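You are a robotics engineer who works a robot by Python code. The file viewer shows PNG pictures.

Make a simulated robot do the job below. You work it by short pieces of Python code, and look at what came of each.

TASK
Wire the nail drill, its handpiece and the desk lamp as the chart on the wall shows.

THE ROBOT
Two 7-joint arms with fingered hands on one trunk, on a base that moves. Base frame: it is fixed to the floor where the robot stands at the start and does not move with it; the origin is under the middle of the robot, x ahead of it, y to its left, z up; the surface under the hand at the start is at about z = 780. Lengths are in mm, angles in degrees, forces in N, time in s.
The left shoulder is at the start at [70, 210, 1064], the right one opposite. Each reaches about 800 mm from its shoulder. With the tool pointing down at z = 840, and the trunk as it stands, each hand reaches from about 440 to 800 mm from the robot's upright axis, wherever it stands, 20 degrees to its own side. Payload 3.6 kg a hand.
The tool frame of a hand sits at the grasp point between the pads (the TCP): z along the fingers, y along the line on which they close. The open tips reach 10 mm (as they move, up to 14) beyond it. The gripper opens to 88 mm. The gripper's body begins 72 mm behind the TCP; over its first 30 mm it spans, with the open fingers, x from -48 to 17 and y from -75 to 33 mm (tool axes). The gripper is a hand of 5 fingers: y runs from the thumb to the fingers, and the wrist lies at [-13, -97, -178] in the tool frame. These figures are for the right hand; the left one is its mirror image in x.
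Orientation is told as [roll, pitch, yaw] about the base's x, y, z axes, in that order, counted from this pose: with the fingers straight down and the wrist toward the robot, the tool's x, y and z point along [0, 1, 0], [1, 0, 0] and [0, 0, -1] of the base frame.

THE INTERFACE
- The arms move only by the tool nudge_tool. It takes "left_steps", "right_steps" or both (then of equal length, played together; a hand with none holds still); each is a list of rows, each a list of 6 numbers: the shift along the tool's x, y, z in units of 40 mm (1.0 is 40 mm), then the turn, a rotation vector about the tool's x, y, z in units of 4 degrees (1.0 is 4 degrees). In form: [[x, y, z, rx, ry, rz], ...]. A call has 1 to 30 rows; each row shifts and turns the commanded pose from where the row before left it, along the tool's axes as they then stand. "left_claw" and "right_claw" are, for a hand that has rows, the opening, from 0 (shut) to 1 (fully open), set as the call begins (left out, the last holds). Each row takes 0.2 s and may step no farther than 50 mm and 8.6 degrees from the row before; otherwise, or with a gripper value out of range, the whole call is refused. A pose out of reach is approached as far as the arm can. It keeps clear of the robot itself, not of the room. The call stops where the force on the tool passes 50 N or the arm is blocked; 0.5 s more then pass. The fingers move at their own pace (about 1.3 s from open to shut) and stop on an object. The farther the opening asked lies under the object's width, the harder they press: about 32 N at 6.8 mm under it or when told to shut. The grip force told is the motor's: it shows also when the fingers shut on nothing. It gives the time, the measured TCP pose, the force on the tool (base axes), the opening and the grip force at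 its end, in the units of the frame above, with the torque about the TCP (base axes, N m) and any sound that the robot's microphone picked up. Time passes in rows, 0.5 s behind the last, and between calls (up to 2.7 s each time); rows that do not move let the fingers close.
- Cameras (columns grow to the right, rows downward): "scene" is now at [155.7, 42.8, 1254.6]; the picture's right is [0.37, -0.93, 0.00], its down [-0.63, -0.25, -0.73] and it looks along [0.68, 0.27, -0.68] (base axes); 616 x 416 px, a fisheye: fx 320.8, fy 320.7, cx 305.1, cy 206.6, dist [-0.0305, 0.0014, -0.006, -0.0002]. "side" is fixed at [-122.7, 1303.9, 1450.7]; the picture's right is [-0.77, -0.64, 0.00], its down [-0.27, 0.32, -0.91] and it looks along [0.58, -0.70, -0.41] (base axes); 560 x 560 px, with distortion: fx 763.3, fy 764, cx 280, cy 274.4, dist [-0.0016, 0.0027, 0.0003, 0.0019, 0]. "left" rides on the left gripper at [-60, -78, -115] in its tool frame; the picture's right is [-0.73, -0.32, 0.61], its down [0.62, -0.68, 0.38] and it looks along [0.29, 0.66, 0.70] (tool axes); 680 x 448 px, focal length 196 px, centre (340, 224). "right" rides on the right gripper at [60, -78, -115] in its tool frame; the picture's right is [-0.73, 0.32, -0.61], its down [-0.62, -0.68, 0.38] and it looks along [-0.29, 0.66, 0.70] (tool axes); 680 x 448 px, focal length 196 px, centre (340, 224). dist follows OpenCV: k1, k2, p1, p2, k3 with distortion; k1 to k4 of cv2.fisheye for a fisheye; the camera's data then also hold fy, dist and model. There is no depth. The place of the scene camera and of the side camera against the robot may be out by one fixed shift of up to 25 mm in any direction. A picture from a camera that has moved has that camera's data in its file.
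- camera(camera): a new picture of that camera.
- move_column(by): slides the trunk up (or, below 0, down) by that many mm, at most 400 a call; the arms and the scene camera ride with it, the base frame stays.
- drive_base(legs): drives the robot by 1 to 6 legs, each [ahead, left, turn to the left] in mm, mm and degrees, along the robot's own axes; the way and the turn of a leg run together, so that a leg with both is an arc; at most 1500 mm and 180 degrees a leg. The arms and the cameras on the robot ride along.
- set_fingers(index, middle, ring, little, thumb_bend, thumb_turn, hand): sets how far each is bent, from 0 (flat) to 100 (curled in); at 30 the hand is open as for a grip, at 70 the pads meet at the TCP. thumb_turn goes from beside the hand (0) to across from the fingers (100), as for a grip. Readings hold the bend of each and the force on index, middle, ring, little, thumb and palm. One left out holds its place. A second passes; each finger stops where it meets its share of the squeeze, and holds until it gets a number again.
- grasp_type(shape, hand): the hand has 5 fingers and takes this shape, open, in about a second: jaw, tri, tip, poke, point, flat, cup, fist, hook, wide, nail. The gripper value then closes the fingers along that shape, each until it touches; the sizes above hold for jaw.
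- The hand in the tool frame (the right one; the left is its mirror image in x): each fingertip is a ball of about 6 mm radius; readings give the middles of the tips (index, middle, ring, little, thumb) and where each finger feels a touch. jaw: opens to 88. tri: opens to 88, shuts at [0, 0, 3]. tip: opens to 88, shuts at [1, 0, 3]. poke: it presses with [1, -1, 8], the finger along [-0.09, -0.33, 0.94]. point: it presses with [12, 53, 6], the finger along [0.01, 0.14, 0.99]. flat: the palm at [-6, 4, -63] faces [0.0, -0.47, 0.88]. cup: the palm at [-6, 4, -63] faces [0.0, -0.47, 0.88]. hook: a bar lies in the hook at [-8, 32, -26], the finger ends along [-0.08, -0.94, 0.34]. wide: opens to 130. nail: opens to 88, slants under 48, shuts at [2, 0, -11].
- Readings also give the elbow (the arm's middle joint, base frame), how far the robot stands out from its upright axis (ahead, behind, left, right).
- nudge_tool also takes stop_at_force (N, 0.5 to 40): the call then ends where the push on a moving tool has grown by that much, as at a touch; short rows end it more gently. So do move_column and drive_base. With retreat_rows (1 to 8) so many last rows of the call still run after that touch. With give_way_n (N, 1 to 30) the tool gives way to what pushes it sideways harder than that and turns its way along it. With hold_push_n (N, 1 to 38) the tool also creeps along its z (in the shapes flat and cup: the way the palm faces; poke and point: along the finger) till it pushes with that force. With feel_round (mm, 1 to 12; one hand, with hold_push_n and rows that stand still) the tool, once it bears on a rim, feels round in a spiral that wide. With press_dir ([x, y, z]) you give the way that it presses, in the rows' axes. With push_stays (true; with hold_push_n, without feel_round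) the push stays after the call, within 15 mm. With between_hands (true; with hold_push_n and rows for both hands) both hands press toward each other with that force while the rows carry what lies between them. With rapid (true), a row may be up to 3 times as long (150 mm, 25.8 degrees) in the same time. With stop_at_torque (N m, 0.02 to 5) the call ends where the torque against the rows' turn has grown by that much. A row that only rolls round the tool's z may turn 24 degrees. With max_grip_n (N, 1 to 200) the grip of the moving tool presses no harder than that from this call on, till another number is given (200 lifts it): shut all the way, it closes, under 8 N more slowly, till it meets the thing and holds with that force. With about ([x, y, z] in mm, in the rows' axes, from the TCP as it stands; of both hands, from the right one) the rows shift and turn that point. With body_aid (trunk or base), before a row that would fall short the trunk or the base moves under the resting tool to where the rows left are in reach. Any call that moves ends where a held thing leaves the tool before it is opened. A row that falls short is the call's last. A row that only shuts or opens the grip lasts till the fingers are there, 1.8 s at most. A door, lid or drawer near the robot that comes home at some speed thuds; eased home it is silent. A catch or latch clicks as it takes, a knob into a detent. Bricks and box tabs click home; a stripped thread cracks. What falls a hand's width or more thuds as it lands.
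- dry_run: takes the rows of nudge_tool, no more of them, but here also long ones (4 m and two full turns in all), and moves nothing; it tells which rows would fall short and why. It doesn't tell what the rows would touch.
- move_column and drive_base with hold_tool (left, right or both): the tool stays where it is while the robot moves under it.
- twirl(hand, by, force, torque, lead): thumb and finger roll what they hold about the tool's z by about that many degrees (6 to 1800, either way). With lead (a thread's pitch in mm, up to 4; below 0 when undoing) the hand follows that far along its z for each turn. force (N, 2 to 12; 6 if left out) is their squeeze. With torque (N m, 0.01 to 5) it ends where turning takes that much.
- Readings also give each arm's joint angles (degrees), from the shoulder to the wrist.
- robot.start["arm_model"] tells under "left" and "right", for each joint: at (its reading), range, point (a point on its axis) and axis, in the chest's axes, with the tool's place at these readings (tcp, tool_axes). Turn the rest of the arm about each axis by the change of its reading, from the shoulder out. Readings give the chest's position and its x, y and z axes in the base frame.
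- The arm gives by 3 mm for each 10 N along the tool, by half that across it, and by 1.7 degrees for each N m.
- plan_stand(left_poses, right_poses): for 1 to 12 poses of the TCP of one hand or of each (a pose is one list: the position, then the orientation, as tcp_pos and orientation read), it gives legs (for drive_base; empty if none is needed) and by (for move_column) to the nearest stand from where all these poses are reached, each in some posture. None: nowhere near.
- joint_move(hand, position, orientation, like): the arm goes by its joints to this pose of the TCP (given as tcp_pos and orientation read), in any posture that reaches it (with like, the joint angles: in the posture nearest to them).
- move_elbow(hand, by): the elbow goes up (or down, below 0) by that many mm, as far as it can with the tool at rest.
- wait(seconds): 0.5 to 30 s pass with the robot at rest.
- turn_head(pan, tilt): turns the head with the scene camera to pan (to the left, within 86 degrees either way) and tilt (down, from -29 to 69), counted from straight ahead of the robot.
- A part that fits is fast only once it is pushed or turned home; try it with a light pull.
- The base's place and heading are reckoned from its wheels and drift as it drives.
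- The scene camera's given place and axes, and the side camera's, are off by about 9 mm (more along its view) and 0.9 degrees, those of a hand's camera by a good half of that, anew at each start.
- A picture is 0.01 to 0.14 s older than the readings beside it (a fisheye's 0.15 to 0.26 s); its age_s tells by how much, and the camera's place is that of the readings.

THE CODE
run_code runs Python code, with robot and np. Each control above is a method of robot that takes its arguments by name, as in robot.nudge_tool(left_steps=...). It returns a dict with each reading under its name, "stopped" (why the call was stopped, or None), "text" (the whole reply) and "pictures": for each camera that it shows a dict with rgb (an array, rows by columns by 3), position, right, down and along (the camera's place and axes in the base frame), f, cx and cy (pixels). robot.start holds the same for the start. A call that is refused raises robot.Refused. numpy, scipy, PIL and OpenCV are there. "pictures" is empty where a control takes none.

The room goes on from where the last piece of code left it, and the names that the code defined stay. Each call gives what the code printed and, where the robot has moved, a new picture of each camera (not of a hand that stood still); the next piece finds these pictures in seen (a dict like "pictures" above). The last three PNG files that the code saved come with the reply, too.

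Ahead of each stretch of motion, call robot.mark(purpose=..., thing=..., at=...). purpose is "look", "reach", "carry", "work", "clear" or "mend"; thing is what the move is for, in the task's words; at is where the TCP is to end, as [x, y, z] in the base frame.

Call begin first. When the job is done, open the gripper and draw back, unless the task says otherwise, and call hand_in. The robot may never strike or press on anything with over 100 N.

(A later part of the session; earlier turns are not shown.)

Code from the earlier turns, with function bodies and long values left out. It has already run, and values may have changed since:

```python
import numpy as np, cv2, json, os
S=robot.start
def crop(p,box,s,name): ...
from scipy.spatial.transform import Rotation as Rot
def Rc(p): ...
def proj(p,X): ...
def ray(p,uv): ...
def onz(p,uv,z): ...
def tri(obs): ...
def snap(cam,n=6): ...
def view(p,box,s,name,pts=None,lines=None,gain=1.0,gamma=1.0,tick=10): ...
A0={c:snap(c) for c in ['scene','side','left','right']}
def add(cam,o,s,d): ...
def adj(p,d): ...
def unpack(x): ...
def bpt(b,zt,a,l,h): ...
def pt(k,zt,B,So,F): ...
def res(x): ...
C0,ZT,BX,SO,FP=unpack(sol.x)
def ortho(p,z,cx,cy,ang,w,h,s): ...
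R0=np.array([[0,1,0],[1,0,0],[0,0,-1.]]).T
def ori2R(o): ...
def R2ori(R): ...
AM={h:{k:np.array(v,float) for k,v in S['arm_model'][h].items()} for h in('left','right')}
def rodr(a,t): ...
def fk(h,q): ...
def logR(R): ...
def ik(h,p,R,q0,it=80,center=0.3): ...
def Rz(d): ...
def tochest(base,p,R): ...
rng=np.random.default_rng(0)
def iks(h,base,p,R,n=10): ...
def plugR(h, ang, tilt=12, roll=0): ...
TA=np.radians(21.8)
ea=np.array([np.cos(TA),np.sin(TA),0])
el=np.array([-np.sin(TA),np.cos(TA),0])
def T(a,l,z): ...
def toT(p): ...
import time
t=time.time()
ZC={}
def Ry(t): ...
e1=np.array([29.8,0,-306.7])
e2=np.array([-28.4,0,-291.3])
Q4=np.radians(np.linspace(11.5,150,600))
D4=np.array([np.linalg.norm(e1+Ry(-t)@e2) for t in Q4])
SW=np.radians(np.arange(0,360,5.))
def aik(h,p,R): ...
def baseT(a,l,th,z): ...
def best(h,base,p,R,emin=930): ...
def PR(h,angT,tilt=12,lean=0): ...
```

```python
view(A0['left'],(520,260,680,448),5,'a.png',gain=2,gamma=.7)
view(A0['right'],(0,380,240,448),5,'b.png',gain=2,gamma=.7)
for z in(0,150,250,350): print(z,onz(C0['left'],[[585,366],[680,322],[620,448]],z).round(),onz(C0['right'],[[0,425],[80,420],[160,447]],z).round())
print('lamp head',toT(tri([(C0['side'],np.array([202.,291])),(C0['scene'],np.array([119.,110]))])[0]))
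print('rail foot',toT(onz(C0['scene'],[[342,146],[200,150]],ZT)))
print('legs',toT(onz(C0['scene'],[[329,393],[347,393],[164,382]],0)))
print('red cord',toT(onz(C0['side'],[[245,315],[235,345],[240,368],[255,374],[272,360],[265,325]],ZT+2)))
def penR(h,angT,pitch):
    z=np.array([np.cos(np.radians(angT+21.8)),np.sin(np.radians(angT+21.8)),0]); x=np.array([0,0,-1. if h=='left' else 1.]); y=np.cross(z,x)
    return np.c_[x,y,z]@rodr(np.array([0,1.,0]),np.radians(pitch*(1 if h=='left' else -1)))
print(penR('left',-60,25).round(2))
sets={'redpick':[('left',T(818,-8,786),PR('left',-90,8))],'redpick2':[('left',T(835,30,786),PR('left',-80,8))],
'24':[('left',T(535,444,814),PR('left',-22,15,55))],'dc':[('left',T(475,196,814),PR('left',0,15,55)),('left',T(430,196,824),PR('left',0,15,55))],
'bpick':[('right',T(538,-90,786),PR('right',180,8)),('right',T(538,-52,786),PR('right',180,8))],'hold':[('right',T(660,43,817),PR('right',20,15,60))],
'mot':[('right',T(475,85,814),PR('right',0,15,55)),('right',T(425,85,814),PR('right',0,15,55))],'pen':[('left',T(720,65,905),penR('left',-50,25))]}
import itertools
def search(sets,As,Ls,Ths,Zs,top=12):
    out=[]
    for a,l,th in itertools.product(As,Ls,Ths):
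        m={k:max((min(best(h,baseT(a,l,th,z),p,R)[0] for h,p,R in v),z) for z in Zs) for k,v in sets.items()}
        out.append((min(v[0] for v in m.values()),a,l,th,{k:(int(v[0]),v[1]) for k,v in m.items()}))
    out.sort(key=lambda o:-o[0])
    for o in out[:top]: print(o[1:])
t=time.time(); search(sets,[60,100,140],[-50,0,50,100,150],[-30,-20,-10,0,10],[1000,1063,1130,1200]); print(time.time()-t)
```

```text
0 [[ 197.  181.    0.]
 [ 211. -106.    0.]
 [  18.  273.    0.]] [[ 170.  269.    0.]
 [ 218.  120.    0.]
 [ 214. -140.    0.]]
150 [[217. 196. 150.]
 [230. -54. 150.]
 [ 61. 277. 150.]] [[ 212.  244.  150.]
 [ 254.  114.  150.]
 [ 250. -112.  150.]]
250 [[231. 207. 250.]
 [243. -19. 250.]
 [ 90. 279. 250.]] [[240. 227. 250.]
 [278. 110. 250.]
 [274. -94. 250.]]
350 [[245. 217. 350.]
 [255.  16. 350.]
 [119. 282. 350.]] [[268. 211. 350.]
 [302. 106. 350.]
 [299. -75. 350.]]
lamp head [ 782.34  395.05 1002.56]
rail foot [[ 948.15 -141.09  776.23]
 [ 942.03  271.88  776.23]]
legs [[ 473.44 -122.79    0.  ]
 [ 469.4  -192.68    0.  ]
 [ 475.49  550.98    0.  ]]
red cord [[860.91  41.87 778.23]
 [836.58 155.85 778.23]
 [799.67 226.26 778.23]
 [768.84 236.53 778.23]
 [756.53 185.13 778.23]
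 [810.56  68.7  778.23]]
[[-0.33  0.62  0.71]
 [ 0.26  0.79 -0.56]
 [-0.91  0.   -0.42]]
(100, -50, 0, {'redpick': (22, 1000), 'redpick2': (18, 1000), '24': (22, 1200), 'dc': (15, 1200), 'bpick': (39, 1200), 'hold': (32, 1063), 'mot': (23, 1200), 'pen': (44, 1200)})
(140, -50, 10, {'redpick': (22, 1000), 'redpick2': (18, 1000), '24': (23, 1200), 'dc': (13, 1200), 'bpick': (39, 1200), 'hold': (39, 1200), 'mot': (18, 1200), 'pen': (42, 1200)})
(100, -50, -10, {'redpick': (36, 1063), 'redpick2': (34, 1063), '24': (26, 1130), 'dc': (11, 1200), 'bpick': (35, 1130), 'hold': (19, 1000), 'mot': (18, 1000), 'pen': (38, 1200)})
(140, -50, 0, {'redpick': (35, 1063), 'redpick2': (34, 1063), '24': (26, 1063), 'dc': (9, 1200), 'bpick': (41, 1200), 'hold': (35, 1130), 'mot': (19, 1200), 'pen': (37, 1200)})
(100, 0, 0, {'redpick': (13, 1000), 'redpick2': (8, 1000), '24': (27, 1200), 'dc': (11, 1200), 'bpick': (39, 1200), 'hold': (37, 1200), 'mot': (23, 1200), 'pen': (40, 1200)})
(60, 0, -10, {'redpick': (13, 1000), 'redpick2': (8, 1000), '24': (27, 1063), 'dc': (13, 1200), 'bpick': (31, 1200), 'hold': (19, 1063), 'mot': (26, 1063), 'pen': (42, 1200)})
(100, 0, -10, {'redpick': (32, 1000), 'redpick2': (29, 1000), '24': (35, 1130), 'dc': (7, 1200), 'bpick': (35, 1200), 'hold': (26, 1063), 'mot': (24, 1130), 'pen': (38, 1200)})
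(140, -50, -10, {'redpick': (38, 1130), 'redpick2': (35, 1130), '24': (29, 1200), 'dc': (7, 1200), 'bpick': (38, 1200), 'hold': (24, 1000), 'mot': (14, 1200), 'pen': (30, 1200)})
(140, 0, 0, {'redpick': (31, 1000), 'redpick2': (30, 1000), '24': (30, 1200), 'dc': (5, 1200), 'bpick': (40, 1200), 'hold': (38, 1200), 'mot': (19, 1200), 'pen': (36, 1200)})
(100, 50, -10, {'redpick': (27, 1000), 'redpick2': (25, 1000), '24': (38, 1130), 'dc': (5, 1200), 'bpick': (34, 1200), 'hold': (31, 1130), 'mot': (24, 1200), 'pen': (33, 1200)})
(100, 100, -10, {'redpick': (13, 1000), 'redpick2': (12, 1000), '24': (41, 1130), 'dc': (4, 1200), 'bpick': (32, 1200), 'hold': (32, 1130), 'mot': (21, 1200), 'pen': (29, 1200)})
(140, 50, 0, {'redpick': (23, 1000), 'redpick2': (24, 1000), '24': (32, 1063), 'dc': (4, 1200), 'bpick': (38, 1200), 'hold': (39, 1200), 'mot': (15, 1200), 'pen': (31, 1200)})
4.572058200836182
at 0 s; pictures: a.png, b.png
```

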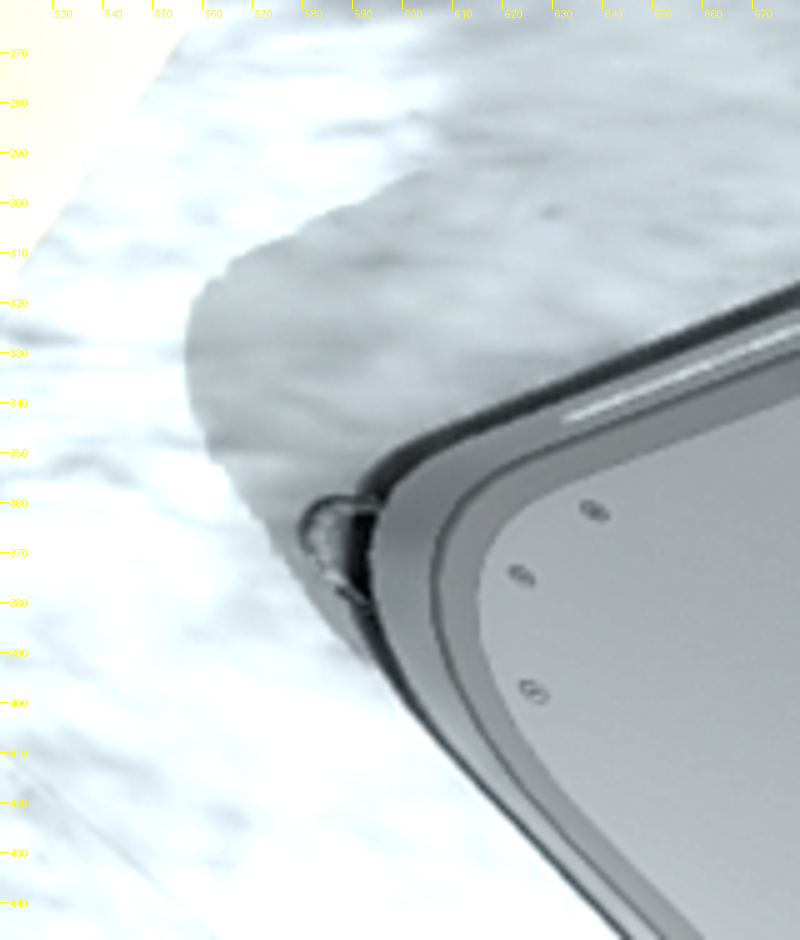

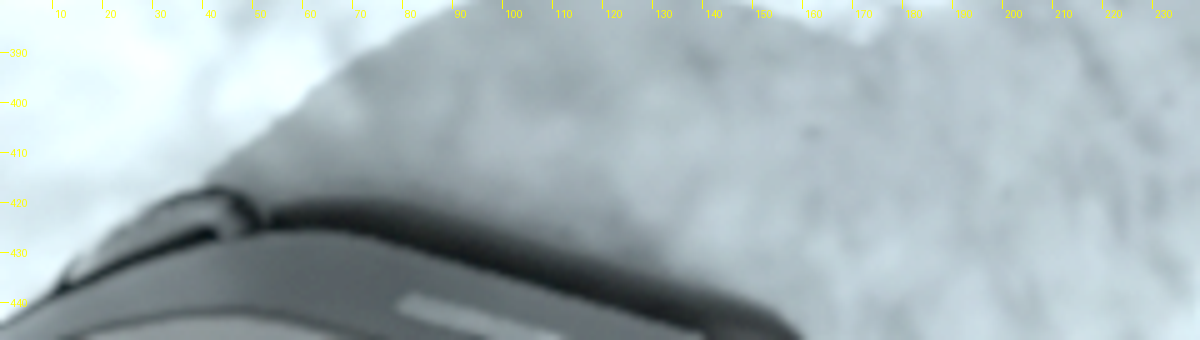

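```python
from scipy.spatial.transform import Slerp
from scipy.interpolate import PchipInterpolator, CubicSpline
def densify(wps,dp=25,dr=6):
    out=[wps[0]]
    for (p0,Ra),(p1,Rb) in zip(wps[:-1],wps[1:]):
        v=logR(Ra.T@Rb); n=int(max(1,np.ceil(np.linalg.norm(p1-p0)/dp),np.ceil(np.degrees(np.linalg.norm(v))/dr)))
        for i in range(1,n+1): out.append((p0+(p1-p0)*i/n,Ra@Rot.from_rotvec(v*i/n).as_matrix()))
    return out
def dppath(h,base,wps,q0=None,emin=930,step=22):
    ps=densify(wps); sg=1 if h=='left' else -1; Q=[];V=[];Bk=[]
    for i,(p,R) in enumerate(ps):
        b=base(i/(len(ps)-1)) if callable(base) else base
        o=aik(h,*tochest(b,p,R))
        if o is None: return -99,('out of reach',i,len(ps))
        q,mg,E=o; mg=np.where((E[:,2]+b[3]>emin)&(E[:,1]*sg>150),mg,-99)
        if i==0:
            v=mg.copy()
            if q0 is not None: v=np.where(np.abs(q-q0).max(1)<15,50,-99.)
            Bk.append(None)
        else:
            D=np.abs(q[:,None,:]-Q[-1][None,:,:]).max(2); c=np.where(D<step,V[-1][None,:]-D*0.002,-99)
            bk=c.argmax(1); v=np.minimum(c.max(1),mg)+np.minimum(mg,40)*1e-3; Bk.append(bk)
        Q.append(q);V.append(v)
    j=V[-1].argmax(); val=V[-1][j]; tr=[]
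    for i in range(len(ps)-1,-1,-1):
        tr.append(Q[i][j]); j=Bk[i][j] if i else j
    return val,np.array(tr[::-1])
b1=baseT(105,-30,-8,1063)
def show(r,n=6):
    print('margin',round(float(r[0]),1)); 
    if isinstance(r[1],tuple): print(r[1])
    else: print(r[1][np.linspace(0,len(r[1])-1,n).astype(int)].round().astype(int))
qL=np.array(S['left_joint angles']); qR=np.array(S['right_joint angles'])
def ride(base,p,R): Q=Rz(base[2]); return Q@np.array(p)+[base[0],base[1],0],Q@R
wl=[ride(b1,S['left_tcp_pos'],R0),(T(815,200,1000),PR('left',-90,8)),(T(818,-8,900),PR('left',-90,8)),(T(818,-8,786),PR('left',-90,8))]
show(dppath('left',b1,wl,qL))
wl2=[(T(818,-8,786),PR('left',-90,8)),(T(818,0,900),PR('left',-90,8)),(T(800,260,900),PR('left',-90,8)),(T(560,340,900),PR('left',-50,15,30)),(T(490,460,830),PR('left',-22,15,55)),(T(540,442,814),PR('left',-22,15,55))]
show(dppath('left',b1,wl2))
for z in(1063,1130,1200):
    b=baseT(105,-30,-8,z)
    wr=[(T(538,-90,786),PR('right',180,8)),(T(538,-90,950),PR('right',180,8)),(T(560,-60,950),PR('right',100,12,20)),(T(600,20,830),PR('right',20,15,60)),(T(660,43,817),PR('right',20,15,60))]
    show(dppath('right',b,wr))
```

```text
margin -17.5
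[[ 11 118   6 116 105 -60  30]
 [-31 122  36  96 101 -54  35]
 [-58 138  52  66 108 -50  29]
 [-64 147  53  70  98 -45  48]
 [-75 159  63  64  85 -49  60]
 [-83 163  52  59  82 -35  68]]
margin 2.2
[[  87   21 -107   59 -112   45 -116]
 [ 104   31 -113   70  -98   49 -123]
 [ 106   52 -114   74  -92   46 -143]
 [  83   78  -78   97  -99   73 -124]
 [   9  118  -33  105  -58   52 -120]
 [ -20  115  -30   80  -22   55 -137]]
margin 23.7
[[  91   28 -111   94  124  -46   48]
 [ 113   29 -109   96  141  -56   45]
 [ 119   26 -112  103  118  -48  -20]
 [ 123   16 -118   99  114  -52  -72]
 [ 106   14 -114   92  111  -51 -114]
 [  91    3 -107   66  112  -53 -129]]
margin 25.0
[[  80   26 -107   88  117  -45   51]
 [ 106   28 -112   98  136  -50   47]
 [ 108   27 -111  104  105  -46  -25]
 [ 113   16 -118  100  101  -50  -78]
 [  96   14 -113   90  100  -49 -116]
 [  77    2  -97   60   97  -56 -127]]
margin 20.7
[[  72   22 -109   79  118  -42   59]
 [  94   28 -110   96  126  -48   46]
 [  96   27 -109  103   93  -44  -28]
 [ 102   16 -118   98   88  -48  -83]
 [  86   13 -112   84   92  -47 -115]
 [  66   -2  -91   48   89  -55 -119]]
at 0 s; pictures: none, as the robot has not moved
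```

```python
_aik=aik
def aikN(h,p,R):
    o=_aik(h,p,R)
    if o is None: return None
    q,mg,E=o; k=q[:,1]<80
    if not k.any(): return None
    mg=np.minimum(mg,(85-q[:,1])*1.5)
    return q[k],mg[k],E[k]
aik=aikN
paths={'r24':[(T(818,-8,786),PR('left',-90,8)),(T(818,0,900),PR('left',-90,8)),(T(800,240,910),PR('left',-75,10,10)),(T(600,330,920),PR('left',-35,15,50)),(T(490,460,840),PR('left',-22,15,60)),(T(540,442,814),PR('left',-22,15,60))],
'rdc':[(T(835,30,786),PR('left',-80,8)),(T(820,60,900),PR('left',-80,8)),(T(780,240,910),PR('left',-75,10,10)),(T(560,290,920),PR('left',-25,15,50)),(T(440,196,830),PR('left',0,15,60)),(T(480,196,814),PR('left',0,15,60))]}
out=[]
for a,l,th,z in itertools.product([70,110,150],[-40,20,80,140],[-20,-10,0,10],[1063,1130,1200]):
    b=baseT(a,l,th,z); m={k:round(float(dppath('left',b,v)[0])) for k,v in paths.items()}; out.append((a,l,th,z,m))
for k in paths:
    print(k); [print(o) for o in sorted(out,key=lambda o:-o[4][k])[:8]]
print('both'); [print(o) for o in sorted(out,key=lambda o:-min(o[4].values()))[:8]]
```

```text
r24
(70, -40, -20, 1130, {'r24': 10, 'rdc': 7})
(70, -40, -20, 1063, {'r24': 9, 'rdc': 1})
(70, -40, -10, 1130, {'r24': 7, 'rdc': 2})
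(150, 80, -10, 1200, {'r24': 7, 'rdc': 0})
(70, 20, -20, 1200, {'r24': 5, 'rdc': -2})
(110, -40, -10, 1200, {'r24': 5, 'rdc': 6})
(110, 80, -20, 1200, {'r24': 5, 'rdc': 2})
(150, -40, 0, 1200, {'r24': 5, 'rdc': 6})
rdc
(110, -40, -20, 1200, {'r24': 4, 'rdc': 8})
(70, -40, -20, 1130, {'r24': 10, 'rdc': 7})
(70, -40, -20, 1200, {'r24': 3, 'rdc': 7})
(150, -40, -10, 1200, {'r24': 3, 'rdc': 7})
(110, -40, -10, 1200, {'r24': 5, 'rdc': 6})
(150, -40, 0, 1200, {'r24': 5, 'rdc': 6})
(110, 20, -20, 1200, {'r24': 4, 'rdc': 5})
(150, 20, -10, 1200, {'r24': 4, 'rdc': 3})
both
(70, -40, -20, 1130, {'r24': 10, 'rdc': 7})
(110, -40, -10, 1200, {'r24': 5, 'rdc': 6})
(150, -40, 0, 1200, {'r24': 5, 'rdc': 6})
(110, -40, -20, 1200, {'r24': 4, 'rdc': 8})
(110, 20, -20, 1200, {'r24': 4, 'rdc': 5})
(70, -40, -20, 1200, {'r24': 3, 'rdc': 7})
(150, -40, -10, 1200, {'r24': 3, 'rdc': 7})
(150, 20, -10, 1200, {'r24': 4, 'rdc': 3})
at 0 s; pictures: none, as the robot has not moved
```

```python
for b in(baseT(100,-30,-10,1130),baseT(40,150,-15,1063),baseT(0,100,-10,1063),baseT(60,250,-15,1063)):
    print('base',np.round(b))
    for nm,P_,d in(('mid1',T(800,240,910),-75),('mid2',T(620,320,920),-45),('pre24',T(490,460,830),-22),('24',T(540,442,814),-22),('mid3',T(560,290,920),-25),('predc',T(440,196,830),0),('dc',T(480,196,814),0)):
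        r=[best('left',b,P_,PR('left',d,15,ln)) for ln in(0,20,40,55,70,90)]
        print('  ',nm,[int(x[0]) for x in r],None if r[3][1] is None else r[3][1].round())
```

```text
base [ 104.    9.   12. 1130.]
   mid1 [37, 25, -99, -99, -99, -99] None
   mid2 [12, 18, 18, 8, -4, -34] [ 120.   18.  136.   77. -132.  -72.   -2.]
   pre24 [19, 27, 24, 17, 4, -23] [ 118.   43.  129.   82. -126.  -62.  -12.]
   24 [22, 25, 22, 13, 0, -99] [ 106.   36.  131.   75. -115.  -67.   -8.]
   mid3 [0, 11, 19, 17, 9, -4] [ 126.    8.  129.  105. -116.  -64.   -5.]
   predc [-7, -99, -4, 1, 8, 15] [121.   9. 145. 143. -64. -51. -37.]
   dc [-5, 0, 4, 9, 16, 22] [104. -12. 136. 135. -64. -71. -16.]
base [ -19.  154.    7. 1063.]
   mid1 [31, 0, -99, -99, -99, -99] None
   mid2 [5, 10, 11, 8, 2, -12] [ 123.   60. -133.   83.  128.  -73.   81.]
   pre24 [3, 10, 22, 20, 13, 1] [ 126.   14.  127.  111. -111.  -60.  -11.]
   24 [0, 12, 20, 16, 8, 0] [ 118.   10.  129.  103. -106.  -64.   -4.]
   mid3 [0, 5, 10, 14, 13, 13] [ 130.   73. -131.  111.  111.  -67.  121.]
   predc [5, 9, 1, 0, 0, 4] [  50.   68.  -62.  145.   62.  -79. -171.]
   dc [4, 9, 10, 8, 8, 13] [ 113.   61. -133.  136.   66.  -50. -164.]
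base [ -37.   93.   12. 1063.]
   mid1 [8, -99, -99, -99, -99, -99] None
   mid2 [11, 14, 12, 4, -11, -99] [ 117.   44. -140.   59.  144.  -76.   63.]
   pre24 [8, 16, 22, 16, 6, -3] [ 120.   16.  130.   93. -116.  -65.    0.]
   24 [5, 15, 21, 12, 10, -7] [ 113.   13.  131.   83. -112.  -69.    7.]
   mid3 [1, 8, 12, 13, 13, 8] [ 122.   64. -127.   94.  -61.   67.  -74.]
   predc [3, 8, 10, 9, 11, 16] [  61.   70.  -71.  134. -109.   71.   -5.]
   dc [1, 9, 17, 18, 20, 25] [  84.   67.  -99.  125. -106.   60.   -8.]
base [ -37.  254.    7. 1063.]
   mid1 [28, 4, -99, -99, -99, -99] None
   mid2 [7, 12, 14, 14, 12, 2] [ 123.   51. -132.   91.  129.  -64.   94.]
   pre24 [-10, -7, 9, 15, 11, 11] [122.  -7. 130. 127. -94. -65. -14.]
   24 [-3, 2, 7, 14, 11, 12] [118.  -8. 133. 117. -93. -65.  -4.]
   mid3 [5, 9, 15, 21, 25, 23] [ 122.   60. -123.  116.  108.  -60.  139.]
   predc [-2, 16, 10, 4, 1, 2] [  83.   44.  -97.  139.   60.  -75. -145.]
   dc [-2, 13, 17, 12, 9, 11] [  87.   45. -103.  132.   61.  -67. -151.]
at 0 s; pictures: none, as the robot has not moved
```

```python
for a,l,th in((100,-30,-10),(110,0,0),(60,0,-10),(60,100,0),(120,60,0)):
    print('base',a,l,th,' trunk 1000..1350')
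    for nm,P_,d,ln in(('pick',T(818,-8,786),-90,0),('mid1',T(780,220,930),-80,0),('mid2',T(620,320,920),-45,35),('pre24',T(490,460,830),-22,50),('24',T(540,442,814),-22,50),('mid3',T(560,290,920),-25,45),('predc',T(440,196,830),0,55),('dc',T(480,196,814),0,55)):
        r=[best('left',baseT(a,l,th,z),P_,PR('left',d,15,ln)) for z in range(1000,1351,50)]
        print('  ',nm,[int(x[0]) for x in r],None if r[5][1] is None else r[5][1].round())
```

```text
base 100 -30 -10  trunk 1000..1350
   pick [37, 38, 33, 25, 12, -99, -99, -99] None
   mid1 [25, 29, 33, 35, 37, 41, 45, 36] [  80.   57. -104.   77.   65.  -32.   62.]
   mid2 [18, 20, 20, 20, 20, 20, 19, 25] [100.   3. 127.  91. -88. -58. -30.]
   pre24 [18, 24, 22, 19, 15, 19, 24, 22] [ -35.   69.   13.   72.  -81.   61. -125.]
   24 [19, 19, 18, 16, 15, 21, 26, 4] [ -6.  71. -17.  64. 101. -60.  56.]
   mid3 [19, 19, 20, 20, 19, 18, 18, 23] [102.   0. 128. 106. -83. -62. -21.]
   predc [-5, -4, -1, 3, 10, 18, 27, 37] [-41.  46.   9. 126.  49. -62. 128.]
   dc [1, 2, 6, 11, 18, 26, 35, 40] [-30.  59.  -7. 118.  53. -53. 136.]
base 110 0 0  trunk 1000..1350
   pick [24, 20, 12, -99, -99, -99, -99, -99] None
   mid1 [29, 31, 35, 37, 40, 45, 38, 28] [  79.   40. -101.   70.   63.  -36.   63.]
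   mid2 [10, 11, 13, 17, 23, 29, 33, 36] [  91.   62. -117.   89.   92.  -52.   80.]
   pre24 [19, 18, 18, 16, 14, 19, 26, 31] [ -2.  71. -20.  79.  93. -61.  65.]
   24 [16, 15, 15, 15, 17, 24, 32, 15] [ 30.  68. -57.  69.  99. -57.  65.]
   mid3 [8, 9, 11, 14, 17, 21, 25, 31] [  95.   70. -123.  105.   90.  -49.  108.]
   predc [-5, -4, 0, 4, 10, 18, 27, 33] [-13.  58. -26. 125.  45. -60. 143.]
   dc [2, 4, 7, 12, 19, 27, 30, 35] [  12.   63.  -52.  117. -131.   52.  -31.]
base 60 0 -10  trunk 1000..1350
   pick [17, 12, 2, -99, -99, -99, -99, -99] None
   mid1 [28, 31, 33, 37, 41, 38, 31, 20] [ 65.  47. -76.  64.  61. -42.  49.]
   mid2 [15, 17, 19, 20, 20, 21, 27, 33] [  90.   71. -116.   84.   96.  -52.   75.]
   pre24 [19, 22, 20, 17, 15, 18, 24, 22] [-19.  72.  -4.  72.  99. -59.  61.]
   24 [17, 17, 17, 15, 16, 22, 23, -1] [ 14.  70. -38.  61. 102. -58.  61.]
   mid3 [17, 17, 18, 18, 18, 17, 19, 24] [101.  -4. 129. 101. -84. -61. -12.]
   predc [-1, 0, 2, 7, 13, 21, 30, 35] [-25.  58. -10. 122.  49. -57. 142.]
   dc [4, 8, 11, 16, 22, 29, 35, 37] [  -8.   63.  -28.  113. -127.   52.  -36.]
base 60 100 0  trunk 1000..1350
   pick [-99, -99, -99, -99, -99, -99, -99, -99] None
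   mid1 [29, 31, 33, 32, 29, 23, 12, -99] [ 53.   6. -26.  48.  20. -58.  31.]
   mid2 [12, 14, 19, 21, 24, 28, 32, 35] [  90.   45. -115.   83.   92.  -52.   91.]
   pre24 [15, 15, 15, 15, 17, 23, 30, 39] [ 26.  69. -52.  87.  87. -56.  86.]
   24 [14, 17, 20, 23, 29, 35, 40, 25] [  68.   61. -108.   75.  108.  -42.   82.]
   mid3 [13, 15, 20, 23, 25, 28, 32, 36] [  86.   54. -111.  100.   85.  -53.  122.]
   predc [3, 4, 6, 11, 17, 24, 21, 24] [  46.   53.  -90.  119. -139.   54.   -3.]
   dc [11, 13, 16, 21, 27, 30, 27, 27] [  59.   48. -103.  109. -133.   45.   -2.]
base 120 60 0  trunk 1000..1350
   pick [17, 12, -99, -99, -99, -99, -99, -99] None
   mid1 [28, 31, 32, 35, 38, 40, 43, 34] [  80.   35. -103.   75.   55.  -40.   76.]
   mid2 [8, 13, 16, 19, 23, 27, 32, 36] [  93.   58. -119.   97.   86.  -51.   94.]
   pre24 [19, 18, 18, 17, 15, 20, 26, 33] [ -9.  71. -17.  93.  85. -58.  79.]
   24 [16, 16, 15, 14, 17, 25, 32, 36] [ 20.  68. -46.  83.  88. -56.  80.]
   mid3 [8, 11, 14, 20, 24, 27, 31, 36] [  87.   67. -113.  112.   80.  -52.  122.]
   predc [-99, -99, -4, 0, 7, 15, 20, 27] [ -4.  53. -41. 128.  35. -65. 155.]
   dc [-1, 0, 3, 9, 16, 23, 23, 29] [  23.   57.  -68.  120. -140.   55.  -16.]
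at 0 s; pictures: none, as the robot has not moved
```

```python
LOG=[]
def keep(r):
    global last
    last=r; LOG.append(r); return r
last=S
def pose(h,r=None):
    r=r or last; return np.array(r[h+'_tcp_pos'],float),ori2R(r[h+'_orientation'])
def curbase(r=None):
    r=r or last; c=r['chest position']; return (c[0],c[1],r['robot x, y, heading'][2],c[2])
def brief(r=None,hs=('left','right')):
    r=r or last; print('t',r['time'],'stopped:',r['stopped'],'base',r['robot x, y, heading'],'chest',r['chest position'])
    for h in hs: print(h,'T',toT(r[h+'_tcp_pos']).round(1),'ori',r[h+'_orientation'],'F',r[h+'_contact_force'],'M',r[h+'_ft_torque'],'open',r[h+'_opening'],'grip',r[h+'_gripper_force'],'\n    q',r[h+'_joint angles'],'ff',r[h+'_finger forces'])
def drive_to(a,l,th,**kw):
    x,y,hd=last['robot x, y, heading']; p=T(a,l,0); d=th+21.8-hd
    v=Rz(-hd-d/2)@np.array([p[0]-x,p[1]-y,0]); k=1 if abs(d)<1e-3 else np.radians(d/2)/np.sin(np.radians(d/2))
    return keep(robot.drive_base(legs=[[float(v[0]*k),float(v[1]*k),float(d)]],**kw))
robot.mark(purpose='reach',thing='red lead',at=T(818,-8,786).tolist())
r=drive_to(110,-10,-5); print(r['text']); print(list(r['pictures']))
```

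```text
time: 1.8
left_tcp_pos: [419.9, 507.2, 1062.5]
left_orientation: [-0.1, 0.2, 17.0]
left_contact_force: [0.4, 0.0, 0.3]
left_ft_torque: [0.02, 0.01, -0.01]
left_opening: 87.8
left_gripper_force: 0.1
left_shape: jaw
left_bend: [30.0, 30.0, 30.0, 30.0, 30.0, 97.0]
left_finger forces: [0.0, 0.0, 0.0, 0.0, 0.0, 0.0]
left_fingertips: [[-5.4, 49.1, 2.4], [9.7, 50.2, 2.5], [23.2, 50.1, 0.9], [35.2, 47.9, -16.4], [0.1, -49.9, 0.1]]
left_joint angles: [7.3, 108.2, 16.4, 117.0, 98.1, -70.2, 32.8]
left_elbow: [41.3, 532.4, 1168.9]
right_tcp_pos: [651.6, 210.9, 1047.8]
right_orientation: [-0.1, 0.2, 17.0]
right_contact_force: [-1.1, -0.3, 0.0]
right_ft_torque: [0.01, -0.02, -0.01]
right_opening: 87.5
right_gripper_force: 0.1
right_shape: jaw
right_bend: [30.0, 30.0, 30.0, 30.0, 30.0, 97.0]
right_finger forces: [0.0, 0.0, 0.0, 0.0, 0.1, 0.1]
right_fingertips: [[5.4, 49.0, 1.2], [-8.7, 50.4, 3.2], [-23.0, 50.1, -0.1], [-36.6, 48.2, -16.3], [0.1, -50.3, 0.8]]
right_joint angles: [115.6, 14.7, -95.2, 83.7, -100.2, 80.9, -109.7]
right_elbow: [508.3, -116.0, 1191.9]
trunk travel left (down, up): [-600.0, 340.0]
robot x, y, heading: [103.9, 30.6, 17.0]
stands out: [639.0, 267.0, 576.0, 322.0]
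chest position: [107.8, 31.8, 1064.3]
chest axes: [[0.9566, 0.2914, -0.0035], [-0.2914, 0.9566, -0.0019], [0.0028, 0.0028, 1.0]]
head pan, tilt: [21.8, 42.9]
[]
at 2 s; pictures: scene, right, left, side
```

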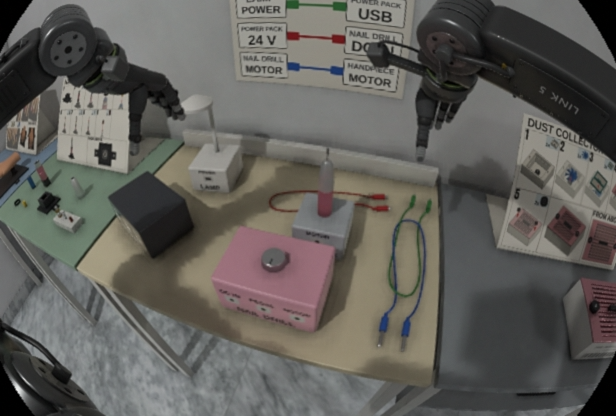

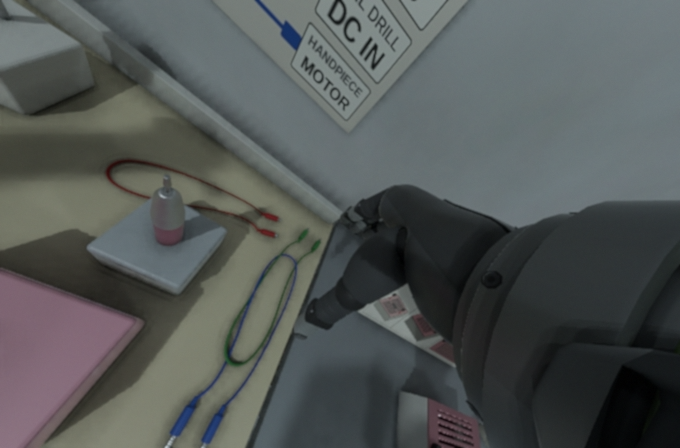

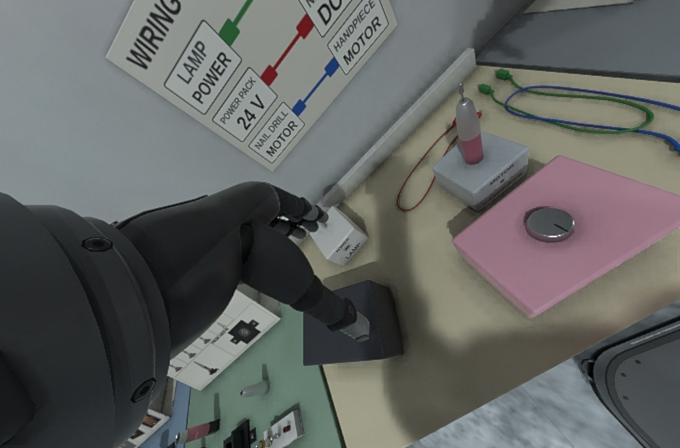

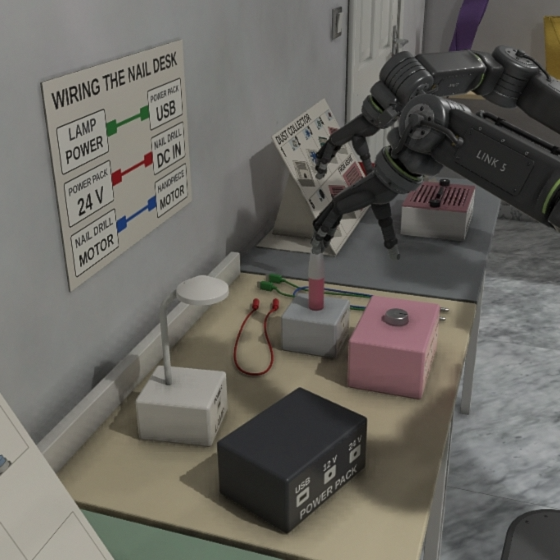

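```python
A1={c:snap(c) for c in ['scene','left','right']}
view(A1['right'],(160,200,330,448),5.5,'a.png',gain=2)
view(A1['left'],(460,55,680,165),6.5,'b.png',gain=1.5)
def mkpath(h,wps,r=None,vmax=45,wmax=8,ease=True,n=None,start=None):
    W=[start or pose(h,r)]+list(wps)
    seg=[max(np.linalg.norm(b[0]-a[0])/vmax,np.degrees(np.linalg.norm(logR(a[1].T@b[1])))/wmax,1e-3) for a,b in zip(W[:-1],W[1:])]
    s=np.r_[0,np.cumsum(seg)]
    fp=PchipInterpolator(s,np.array([w[0] for w in W]))
    qs=[Rot.from_matrix(w[1]).as_quat() for w in W]
    for i in range(1,len(qs)):
        if qs[i]@qs[i-1]<0: qs[i]=-qs[i]
    fq=PchipInterpolator(s,np.array(qs))
    u=np.linspace(0,s[-1],600); P=fp(u); Rr=Rot.from_quat(fq(u))
    ds=np.maximum(np.linalg.norm(np.diff(P,axis=0),axis=1)/vmax,np.degrees((Rr[:-1].inv()*Rr[1:]).magnitude())/wmax); c=np.r_[0,np.cumsum(ds+1e-9)]
    N=n or int(np.ceil(c[-1]+(1.5 if ease else 0)))
    w=np.ones(N)
    if ease and N>=4: w[0]=w[-1]=.45; w[1]=w[-2]=.85
    elif ease and N==3: w[0]=w[-1]=.6
    tt=np.r_[0,np.cumsum(w)]/w.sum()*c[-1]; uu=np.interp(tt,c,u)
    return [(fp(x),Rot.from_quat(fq(x)).as_matrix()) for x in uu]
def rows(ps): return [np.r_[a[1].T@(b[0]-a[0])/40,np.degrees(logR(a[1].T@b[1]))/4].round(5).tolist() for a,b in zip(ps[:-1],ps[1:])]
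def dry(h,wps,**kw):
    rw=rows(mkpath(h,wps,**kw)); r=robot.dry_run(**{h+'_steps':rw}); print(len(rw),'rows:',r['text']); return r
def go(h,wps,claw=None,pk={},**kw):
    rw=rows(mkpath(h,wps,**pk)); a={h+'_steps':rw}
    if claw is not None: a[h+'_claw']=claw
    r=keep(robot.nudge_tool(**a,**kw)); brief(r,(h,)); return r
def jsim(h,p,R,like):
    b=curbase(); q0=np.array(last[h+'_joint angles']); q1,e,mg,_=ik(h,*tochest(b,p,R),like,center=0); print('end q',q1.round(),e.round(1),mg.round())
    for t in np.linspace(0,1,7):
        x,Rr,P,_=fk(h,q0+(q1-q0)*t); f=lambda v:toT(Rz(b[2])@v+[b[0],b[1],b[3]]).round()
        print('  tcp',f(x),'elbow',f(P[3]),'z',toT(Rz(b[2])@Rr[:,2]).round(2))
    return q1
dry('left',[(T(790,200,1040),PR('left',-90,8)),(T(818,-8,900),PR('left',-90,8)),(T(818,-8,786),PR('left',-90,8))])
print(best('left',curbase(),T(818,-8,786),PR('left',-90,8)),best('left',curbase(),T(800,40,1060),PR('left',-90,8)))
jsim('left',T(800,40,1060),PR('left',-90,8),[100,25,-110,65,68,-50,60])
print(best('right',curbase(),T(520,-240,960),PR('right',150,8)))
jsim('right',T(520,-240,960),PR('right',150,8),[95,60,-105,110,110,-50,10])
```

```text
16 rows: left hand would fall short: row 9, 10, 11, 12, 13, 14, 15, 16 (row 9: joint 1, 2 at its end (1 is at the shoulder); short by 33.0 mm and 0.0 degrees; another posture of the arm reaches the last pose; with body_aid the robot looks for a place from which the rows are in reach)
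left fingertips at the last pose, as now bent (base frame): [[808.0, 306.0, 787.0], [804.0, 319.0, 784.0], [799.0, 333.0, 785.0], [791.0, 346.0, 799.0], [714.0, 274.0, 787.0]]
(np.float64(29.06154161098982), array([ 80.06,  14.21, -92.38,  54.06,  58.54, -51.2 ,  59.27]), array([367.24, 255.23, -53.22])) (np.float64(23.085500642814267), array([ 124.3 ,   17.24, -123.91,   60.28,  109.45,  -56.32,   46.27]), array([324.8 , 276.1 , 156.06]))
end q [ 114.   21. -101.   60.   89.  -67.   49.] 0.0 14.0
  tcp [ 574.  312. 1067.] elbow [ 235.  478. 1172.] z [ 0.  0. -1.]
  tcp [ 603.  355. 1032.] elbow [ 241.  496. 1094.] z [ 0.02 -0.32 -0.95]
  tcp [650. 332. 985.] elbow [ 288.  485. 1033.] z [-0.02 -0.55 -0.83]
  tcp [703. 255. 959.] elbow [ 359.  448. 1011.] z [-0.11 -0.64 -0.76]
  tcp [744. 157. 962.] elbow [ 428.  393. 1035.] z [-0.2  -0.59 -0.78]
  tcp [773.  78. 992.] elbow [ 472.  325. 1097.] z [-0.19 -0.41 -0.89]
  tcp [ 800.   40. 1060.] elbow [ 476.  253. 1179.] z [ 0.   -0.14 -0.99]
(np.float64(24.731420044986976), array([ 128.32,   66.45, -122.27,  115.6 ,  126.62,  -55.62,   24.99]), array([ 191.53, -482.88,   77.84]))
end q [105.  69. -95. 116. 118. -63. -19.] 0.0 18.0
  tcp [ 680.  -47. 1050.] elbow [ 431. -300. 1194.] z [ 0.  0. -1.]
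  tcp [ 615.   27. 1069.] elbow [ 420. -347. 1181.] z [-0.34  0.72 -0.61]
  tcp [ 613.   34. 1173.] elbow [ 402. -390. 1166.] z [-0.17  0.96  0.23]
  tcp [ 685.  -52. 1230.] elbow [ 378. -430. 1149.] z [0.51 0.57 0.64]
  tcp [ 736. -171. 1161.] elbow [ 347. -464. 1132.] z [0.99 0.01 0.15]
  tcp [ 678. -239. 1028.] elbow [ 310. -492. 1114.] z [ 0.71 -0.16 -0.69]
  tcp [ 520. -240.  960.] elbow [ 269. -514. 1098.] z [-0.12  0.07 -0.99]
at 2 s; pictures: scene, side, a.png, b.png
```

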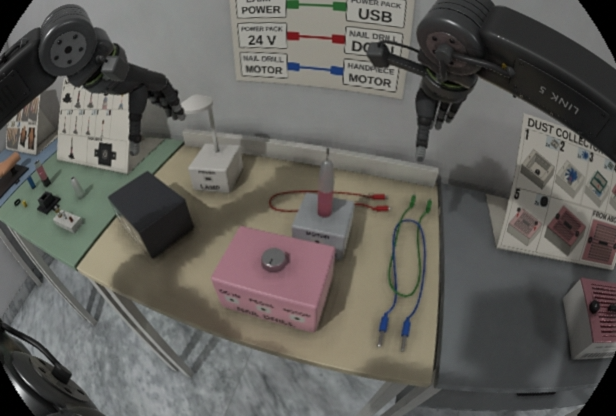

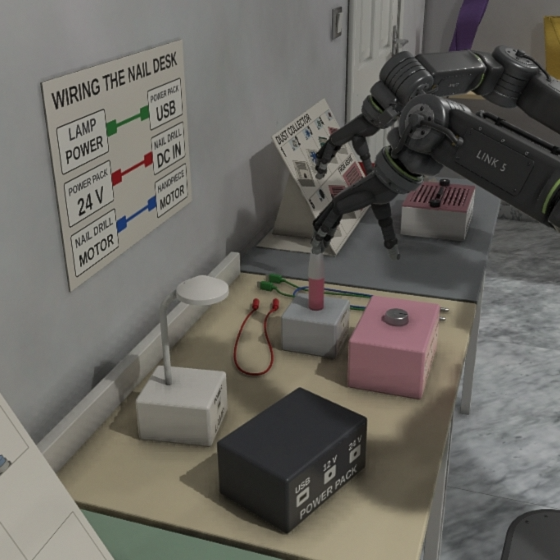

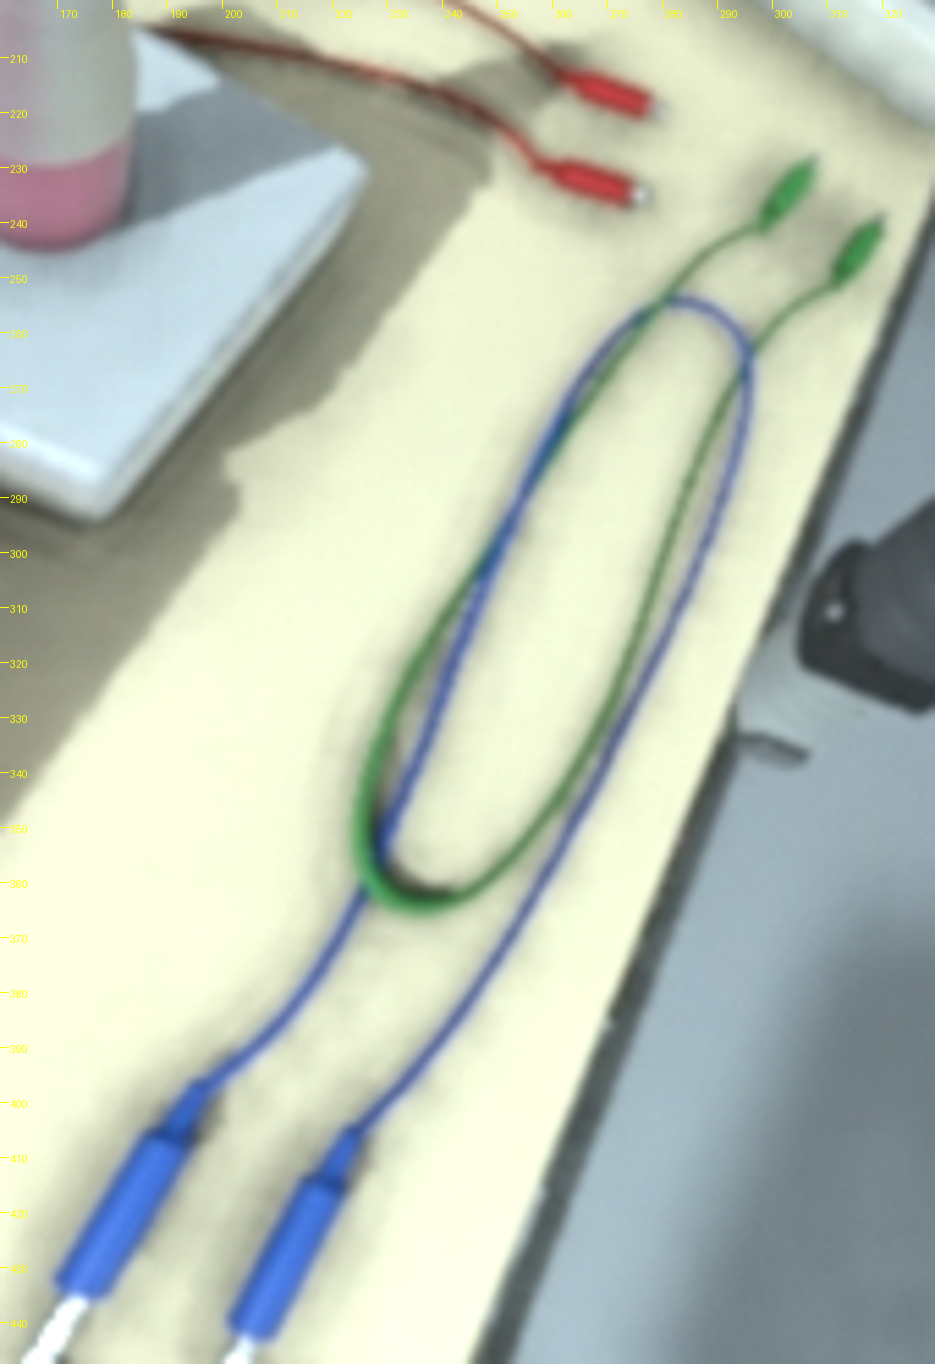

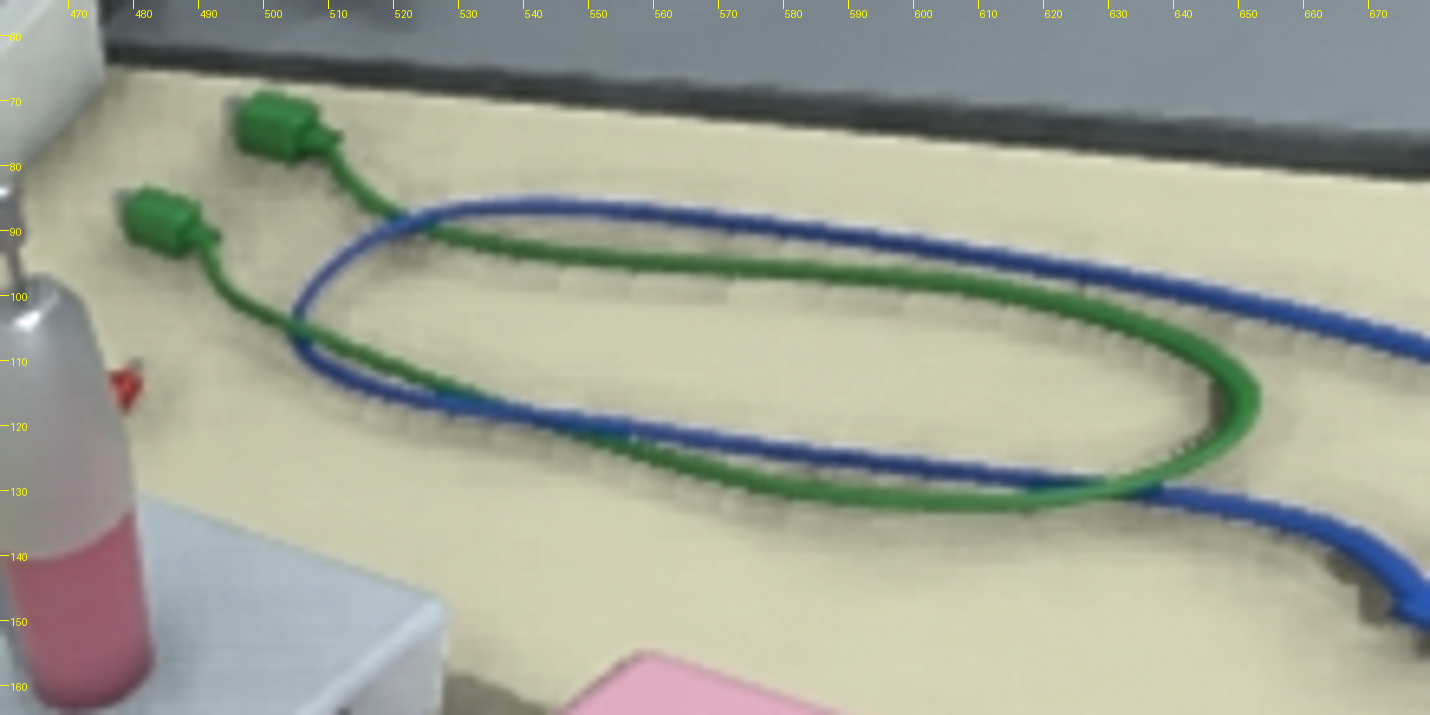

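```python
print('board',toT(onz(A1['scene'],[[497,247],[487,196],[600,268]],ZT)))
def posts(h,p,R,b=None,mmin=12):
    b=b or curbase(); q,mg,E=_aik(h,*tochest(b,p,R))
    for i in np.where(mg>mmin)[0][::2]: print('   ',q[i].round(),int(mg[i]),toT(Rz(b[2])@E[i]+[b[0],b[1],b[3]]).round())
posts('left',T(740,220,1060),PR('left',-90,8))
jsim('left',T(740,220,1060),PR('left',-90,8),[120,50,-120,80,110,-60,40])
posts('right',T(540,-210,940),PR('right',125,8))
jsim('right',T(540,-210,940),PR('right',125,8),[125,55,-125,115,120,-55,0])
```

```text
board [[ 755.71 -273.07  776.23]
 [ 932.32 -270.24  776.23]
 [ 757.51 -626.23  776.23]]
    [ 122.   52. -106.   84.   91.  -68.   40.] 13 [ 398.  402. 1168.]
    [ 131.   50. -121.   84.   99.  -61.   40.] 20 [ 388.  395. 1196.]
    [ 139.   46. -134.   84.  107.  -54.   38.] 12 [ 379.  383. 1224.]
    [ 127.   51. -113.   84.  -85.   64. -140.] 16 [ 392.  399. 1182.]
    [ 135.   48. -128.   84.  -77.   57. -141.] 19 [ 383.  389. 1210.]
    [-53. 129.  67.  84.  95. -64.  40.] 12 [ 392.  399. 1182.]
    [-45. 132.  52.  84. 103. -57.  39.] 15 [ 383.  389. 1210.]
    [ -53.  129.   67.   84.  -85.   64. -140.] 12 [ 392.  399. 1182.]
    [ -45.  132.   52.   84.  -77.   57. -141.] 15 [ 383.  389. 1210.]
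end q [ 131.   50. -121.   84.   99.  -60.   40.] 0.0 21.0
  tcp [ 574.  312. 1067.] elbow [ 235.  478. 1172.] z [ 0.  0. -1.]
  tcp [ 587.  347. 1040.] elbow [ 228.  494. 1116.] z [ 0.01 -0.24 -0.97]
  tcp [ 616.  333. 1008.] elbow [ 255.  495. 1071.] z [-0.01 -0.43 -0.9 ]
  tcp [652. 286. 990.] elbow [ 303.  481. 1053.] z [-0.07 -0.52 -0.85]
  tcp [685. 232. 991.] elbow [ 354.  457. 1073.] z [-0.12 -0.49 -0.86]
  tcp [ 714.  202. 1011.] elbow [ 387.  427. 1125.] z [-0.11 -0.35 -0.93]
  tcp [ 740.  220. 1060.] elbow [ 387.  395. 1197.] z [-0.   -0.14 -0.99]
    [ 130.   63. -127.  124.  101.  -43.  -19.] 19 [ 275. -499. 1155.]
    [ 112.   66. -105.  124.   95.  -52.  -21.] 19 [ 280. -508. 1113.]
    [ 90.  67. -80. 124.  90. -61. -22.] 19 [ 286. -509. 1070.]
    [ 122.   65. -117.  124.  -82.   48.  160.] 12 [ 277. -504. 1134.]
    [101.  67. -93. 124. -87.  56. 158.] 13 [ 283. -509. 1091.]
    [ 80.  66. -68. 124. -92.  65. 158.] 13 [ 290. -507. 1048.]
    [-30. 131.  27. 124. 118. -26.  -9.] 16 [ 271. -460. 1233.]
    [-38. 124.  38. 124. 108. -34. -16.] 19 [ 272. -483. 1196.]
    [-50. 117.  53. 124. 101. -43. -19.] 16 [ 275. -499. 1155.]
end q [ 132.   61. -130.  124.  102.  -41.   19.] 0.0 17.0
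  tcp [ 680.  -47. 1050.] elbow [ 431. -300. 1194.] z [ 0.  0. -1.]
  tcp [ 616.    9. 1048.] elbow [ 414. -340. 1200.] z [-0.29  0.64 -0.71]
  tcp [ 596.   33. 1108.] elbow [ 392. -378. 1202.] z [-0.13  0.99 -0.04]
  tcp [ 638.   -8. 1157.] elbow [ 366. -413. 1200.] z [0.49 0.8  0.35]
  tcp [ 685.  -99. 1127.] elbow [ 337. -445. 1192.] z [0.96 0.27 0.02]
  tcp [ 658. -184. 1027.] elbow [ 306. -473. 1180.] z [ 0.71 -0.05 -0.7 ]
  tcp [ 540. -210.  940.] elbow [ 274. -497. 1163.] z [-0.08  0.11 -0.99]
at 2 s; pictures: none, as the robot has not moved
```

```python
def jm(h,p,R,like):
    r=keep(robot.joint_move(hand=h,position=np.array(p).tolist(),orientation=R2ori(R).tolist(),like=list(map(float,like)))); brief(r,(h,)); return r
robot.mark(purpose='reach',thing='blue lead',at=T(540,-210,940).tolist())
jm('right',T(540,-210,940),PR('right',125,8),[112,66,-105,124,95,-52,-21])
robot.mark(purpose='reach',thing='red lead',at=T(818,-8,786).tolist())
r=keep(robot.grasp_type(shape='tri',hand='left')); print(r['left_fingertips'],r['left_bend'])
jm('left',T(740,220,1060),PR('left',-90,8),[131,50,-121,84,99,-61,40])
```

```text
t 6.3 stopped: None base [103.9, 30.6, 17.0] chest [106.5, 30.5, 1065.1]
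right T [ 540.4 -210.4  938.9] ori [8.1, 0.2, 56.8] F [0.1, 0.0, 0.2] M [0.03, 0.0, 0.0] open 87.7 grip 0.0 
    q [84.0, 66.3, -73.0, 124.3, 89.2, -63.5, 21.7] ff [0.1, 0.0, 0.0, 0.0, 0.0, 0.0]
[[-7.3, 49.0, 2.1], [6.8, 50.4, 3.1], [20.8, -6.4, -42.6], [31.2, -6.6, -46.2], [0.1, -49.9, 0.1]] [31.0, 30.0, 92.0, 92.0, 30.0, 97.0]
t 11.5 stopped: None base [103.9, 30.6, 17.0] chest [107.6, 30.9, 1062.7]
left T [ 739.6  220.4 1061.2] ori [-8.1, -0.3, 21.5] F [0.0, 0.4, 0.1] M [-0.04, -0.02, 0.02] open 86.1 grip 0.1 
    q [128.5, 51.4, -115.5, 85.2, 96.0, -63.2, 40.1] ff [0.0, 0.1, 0.0, 0.0, 0.1, 0.0]
at 11 s; pictures: scene, right, left, side
```

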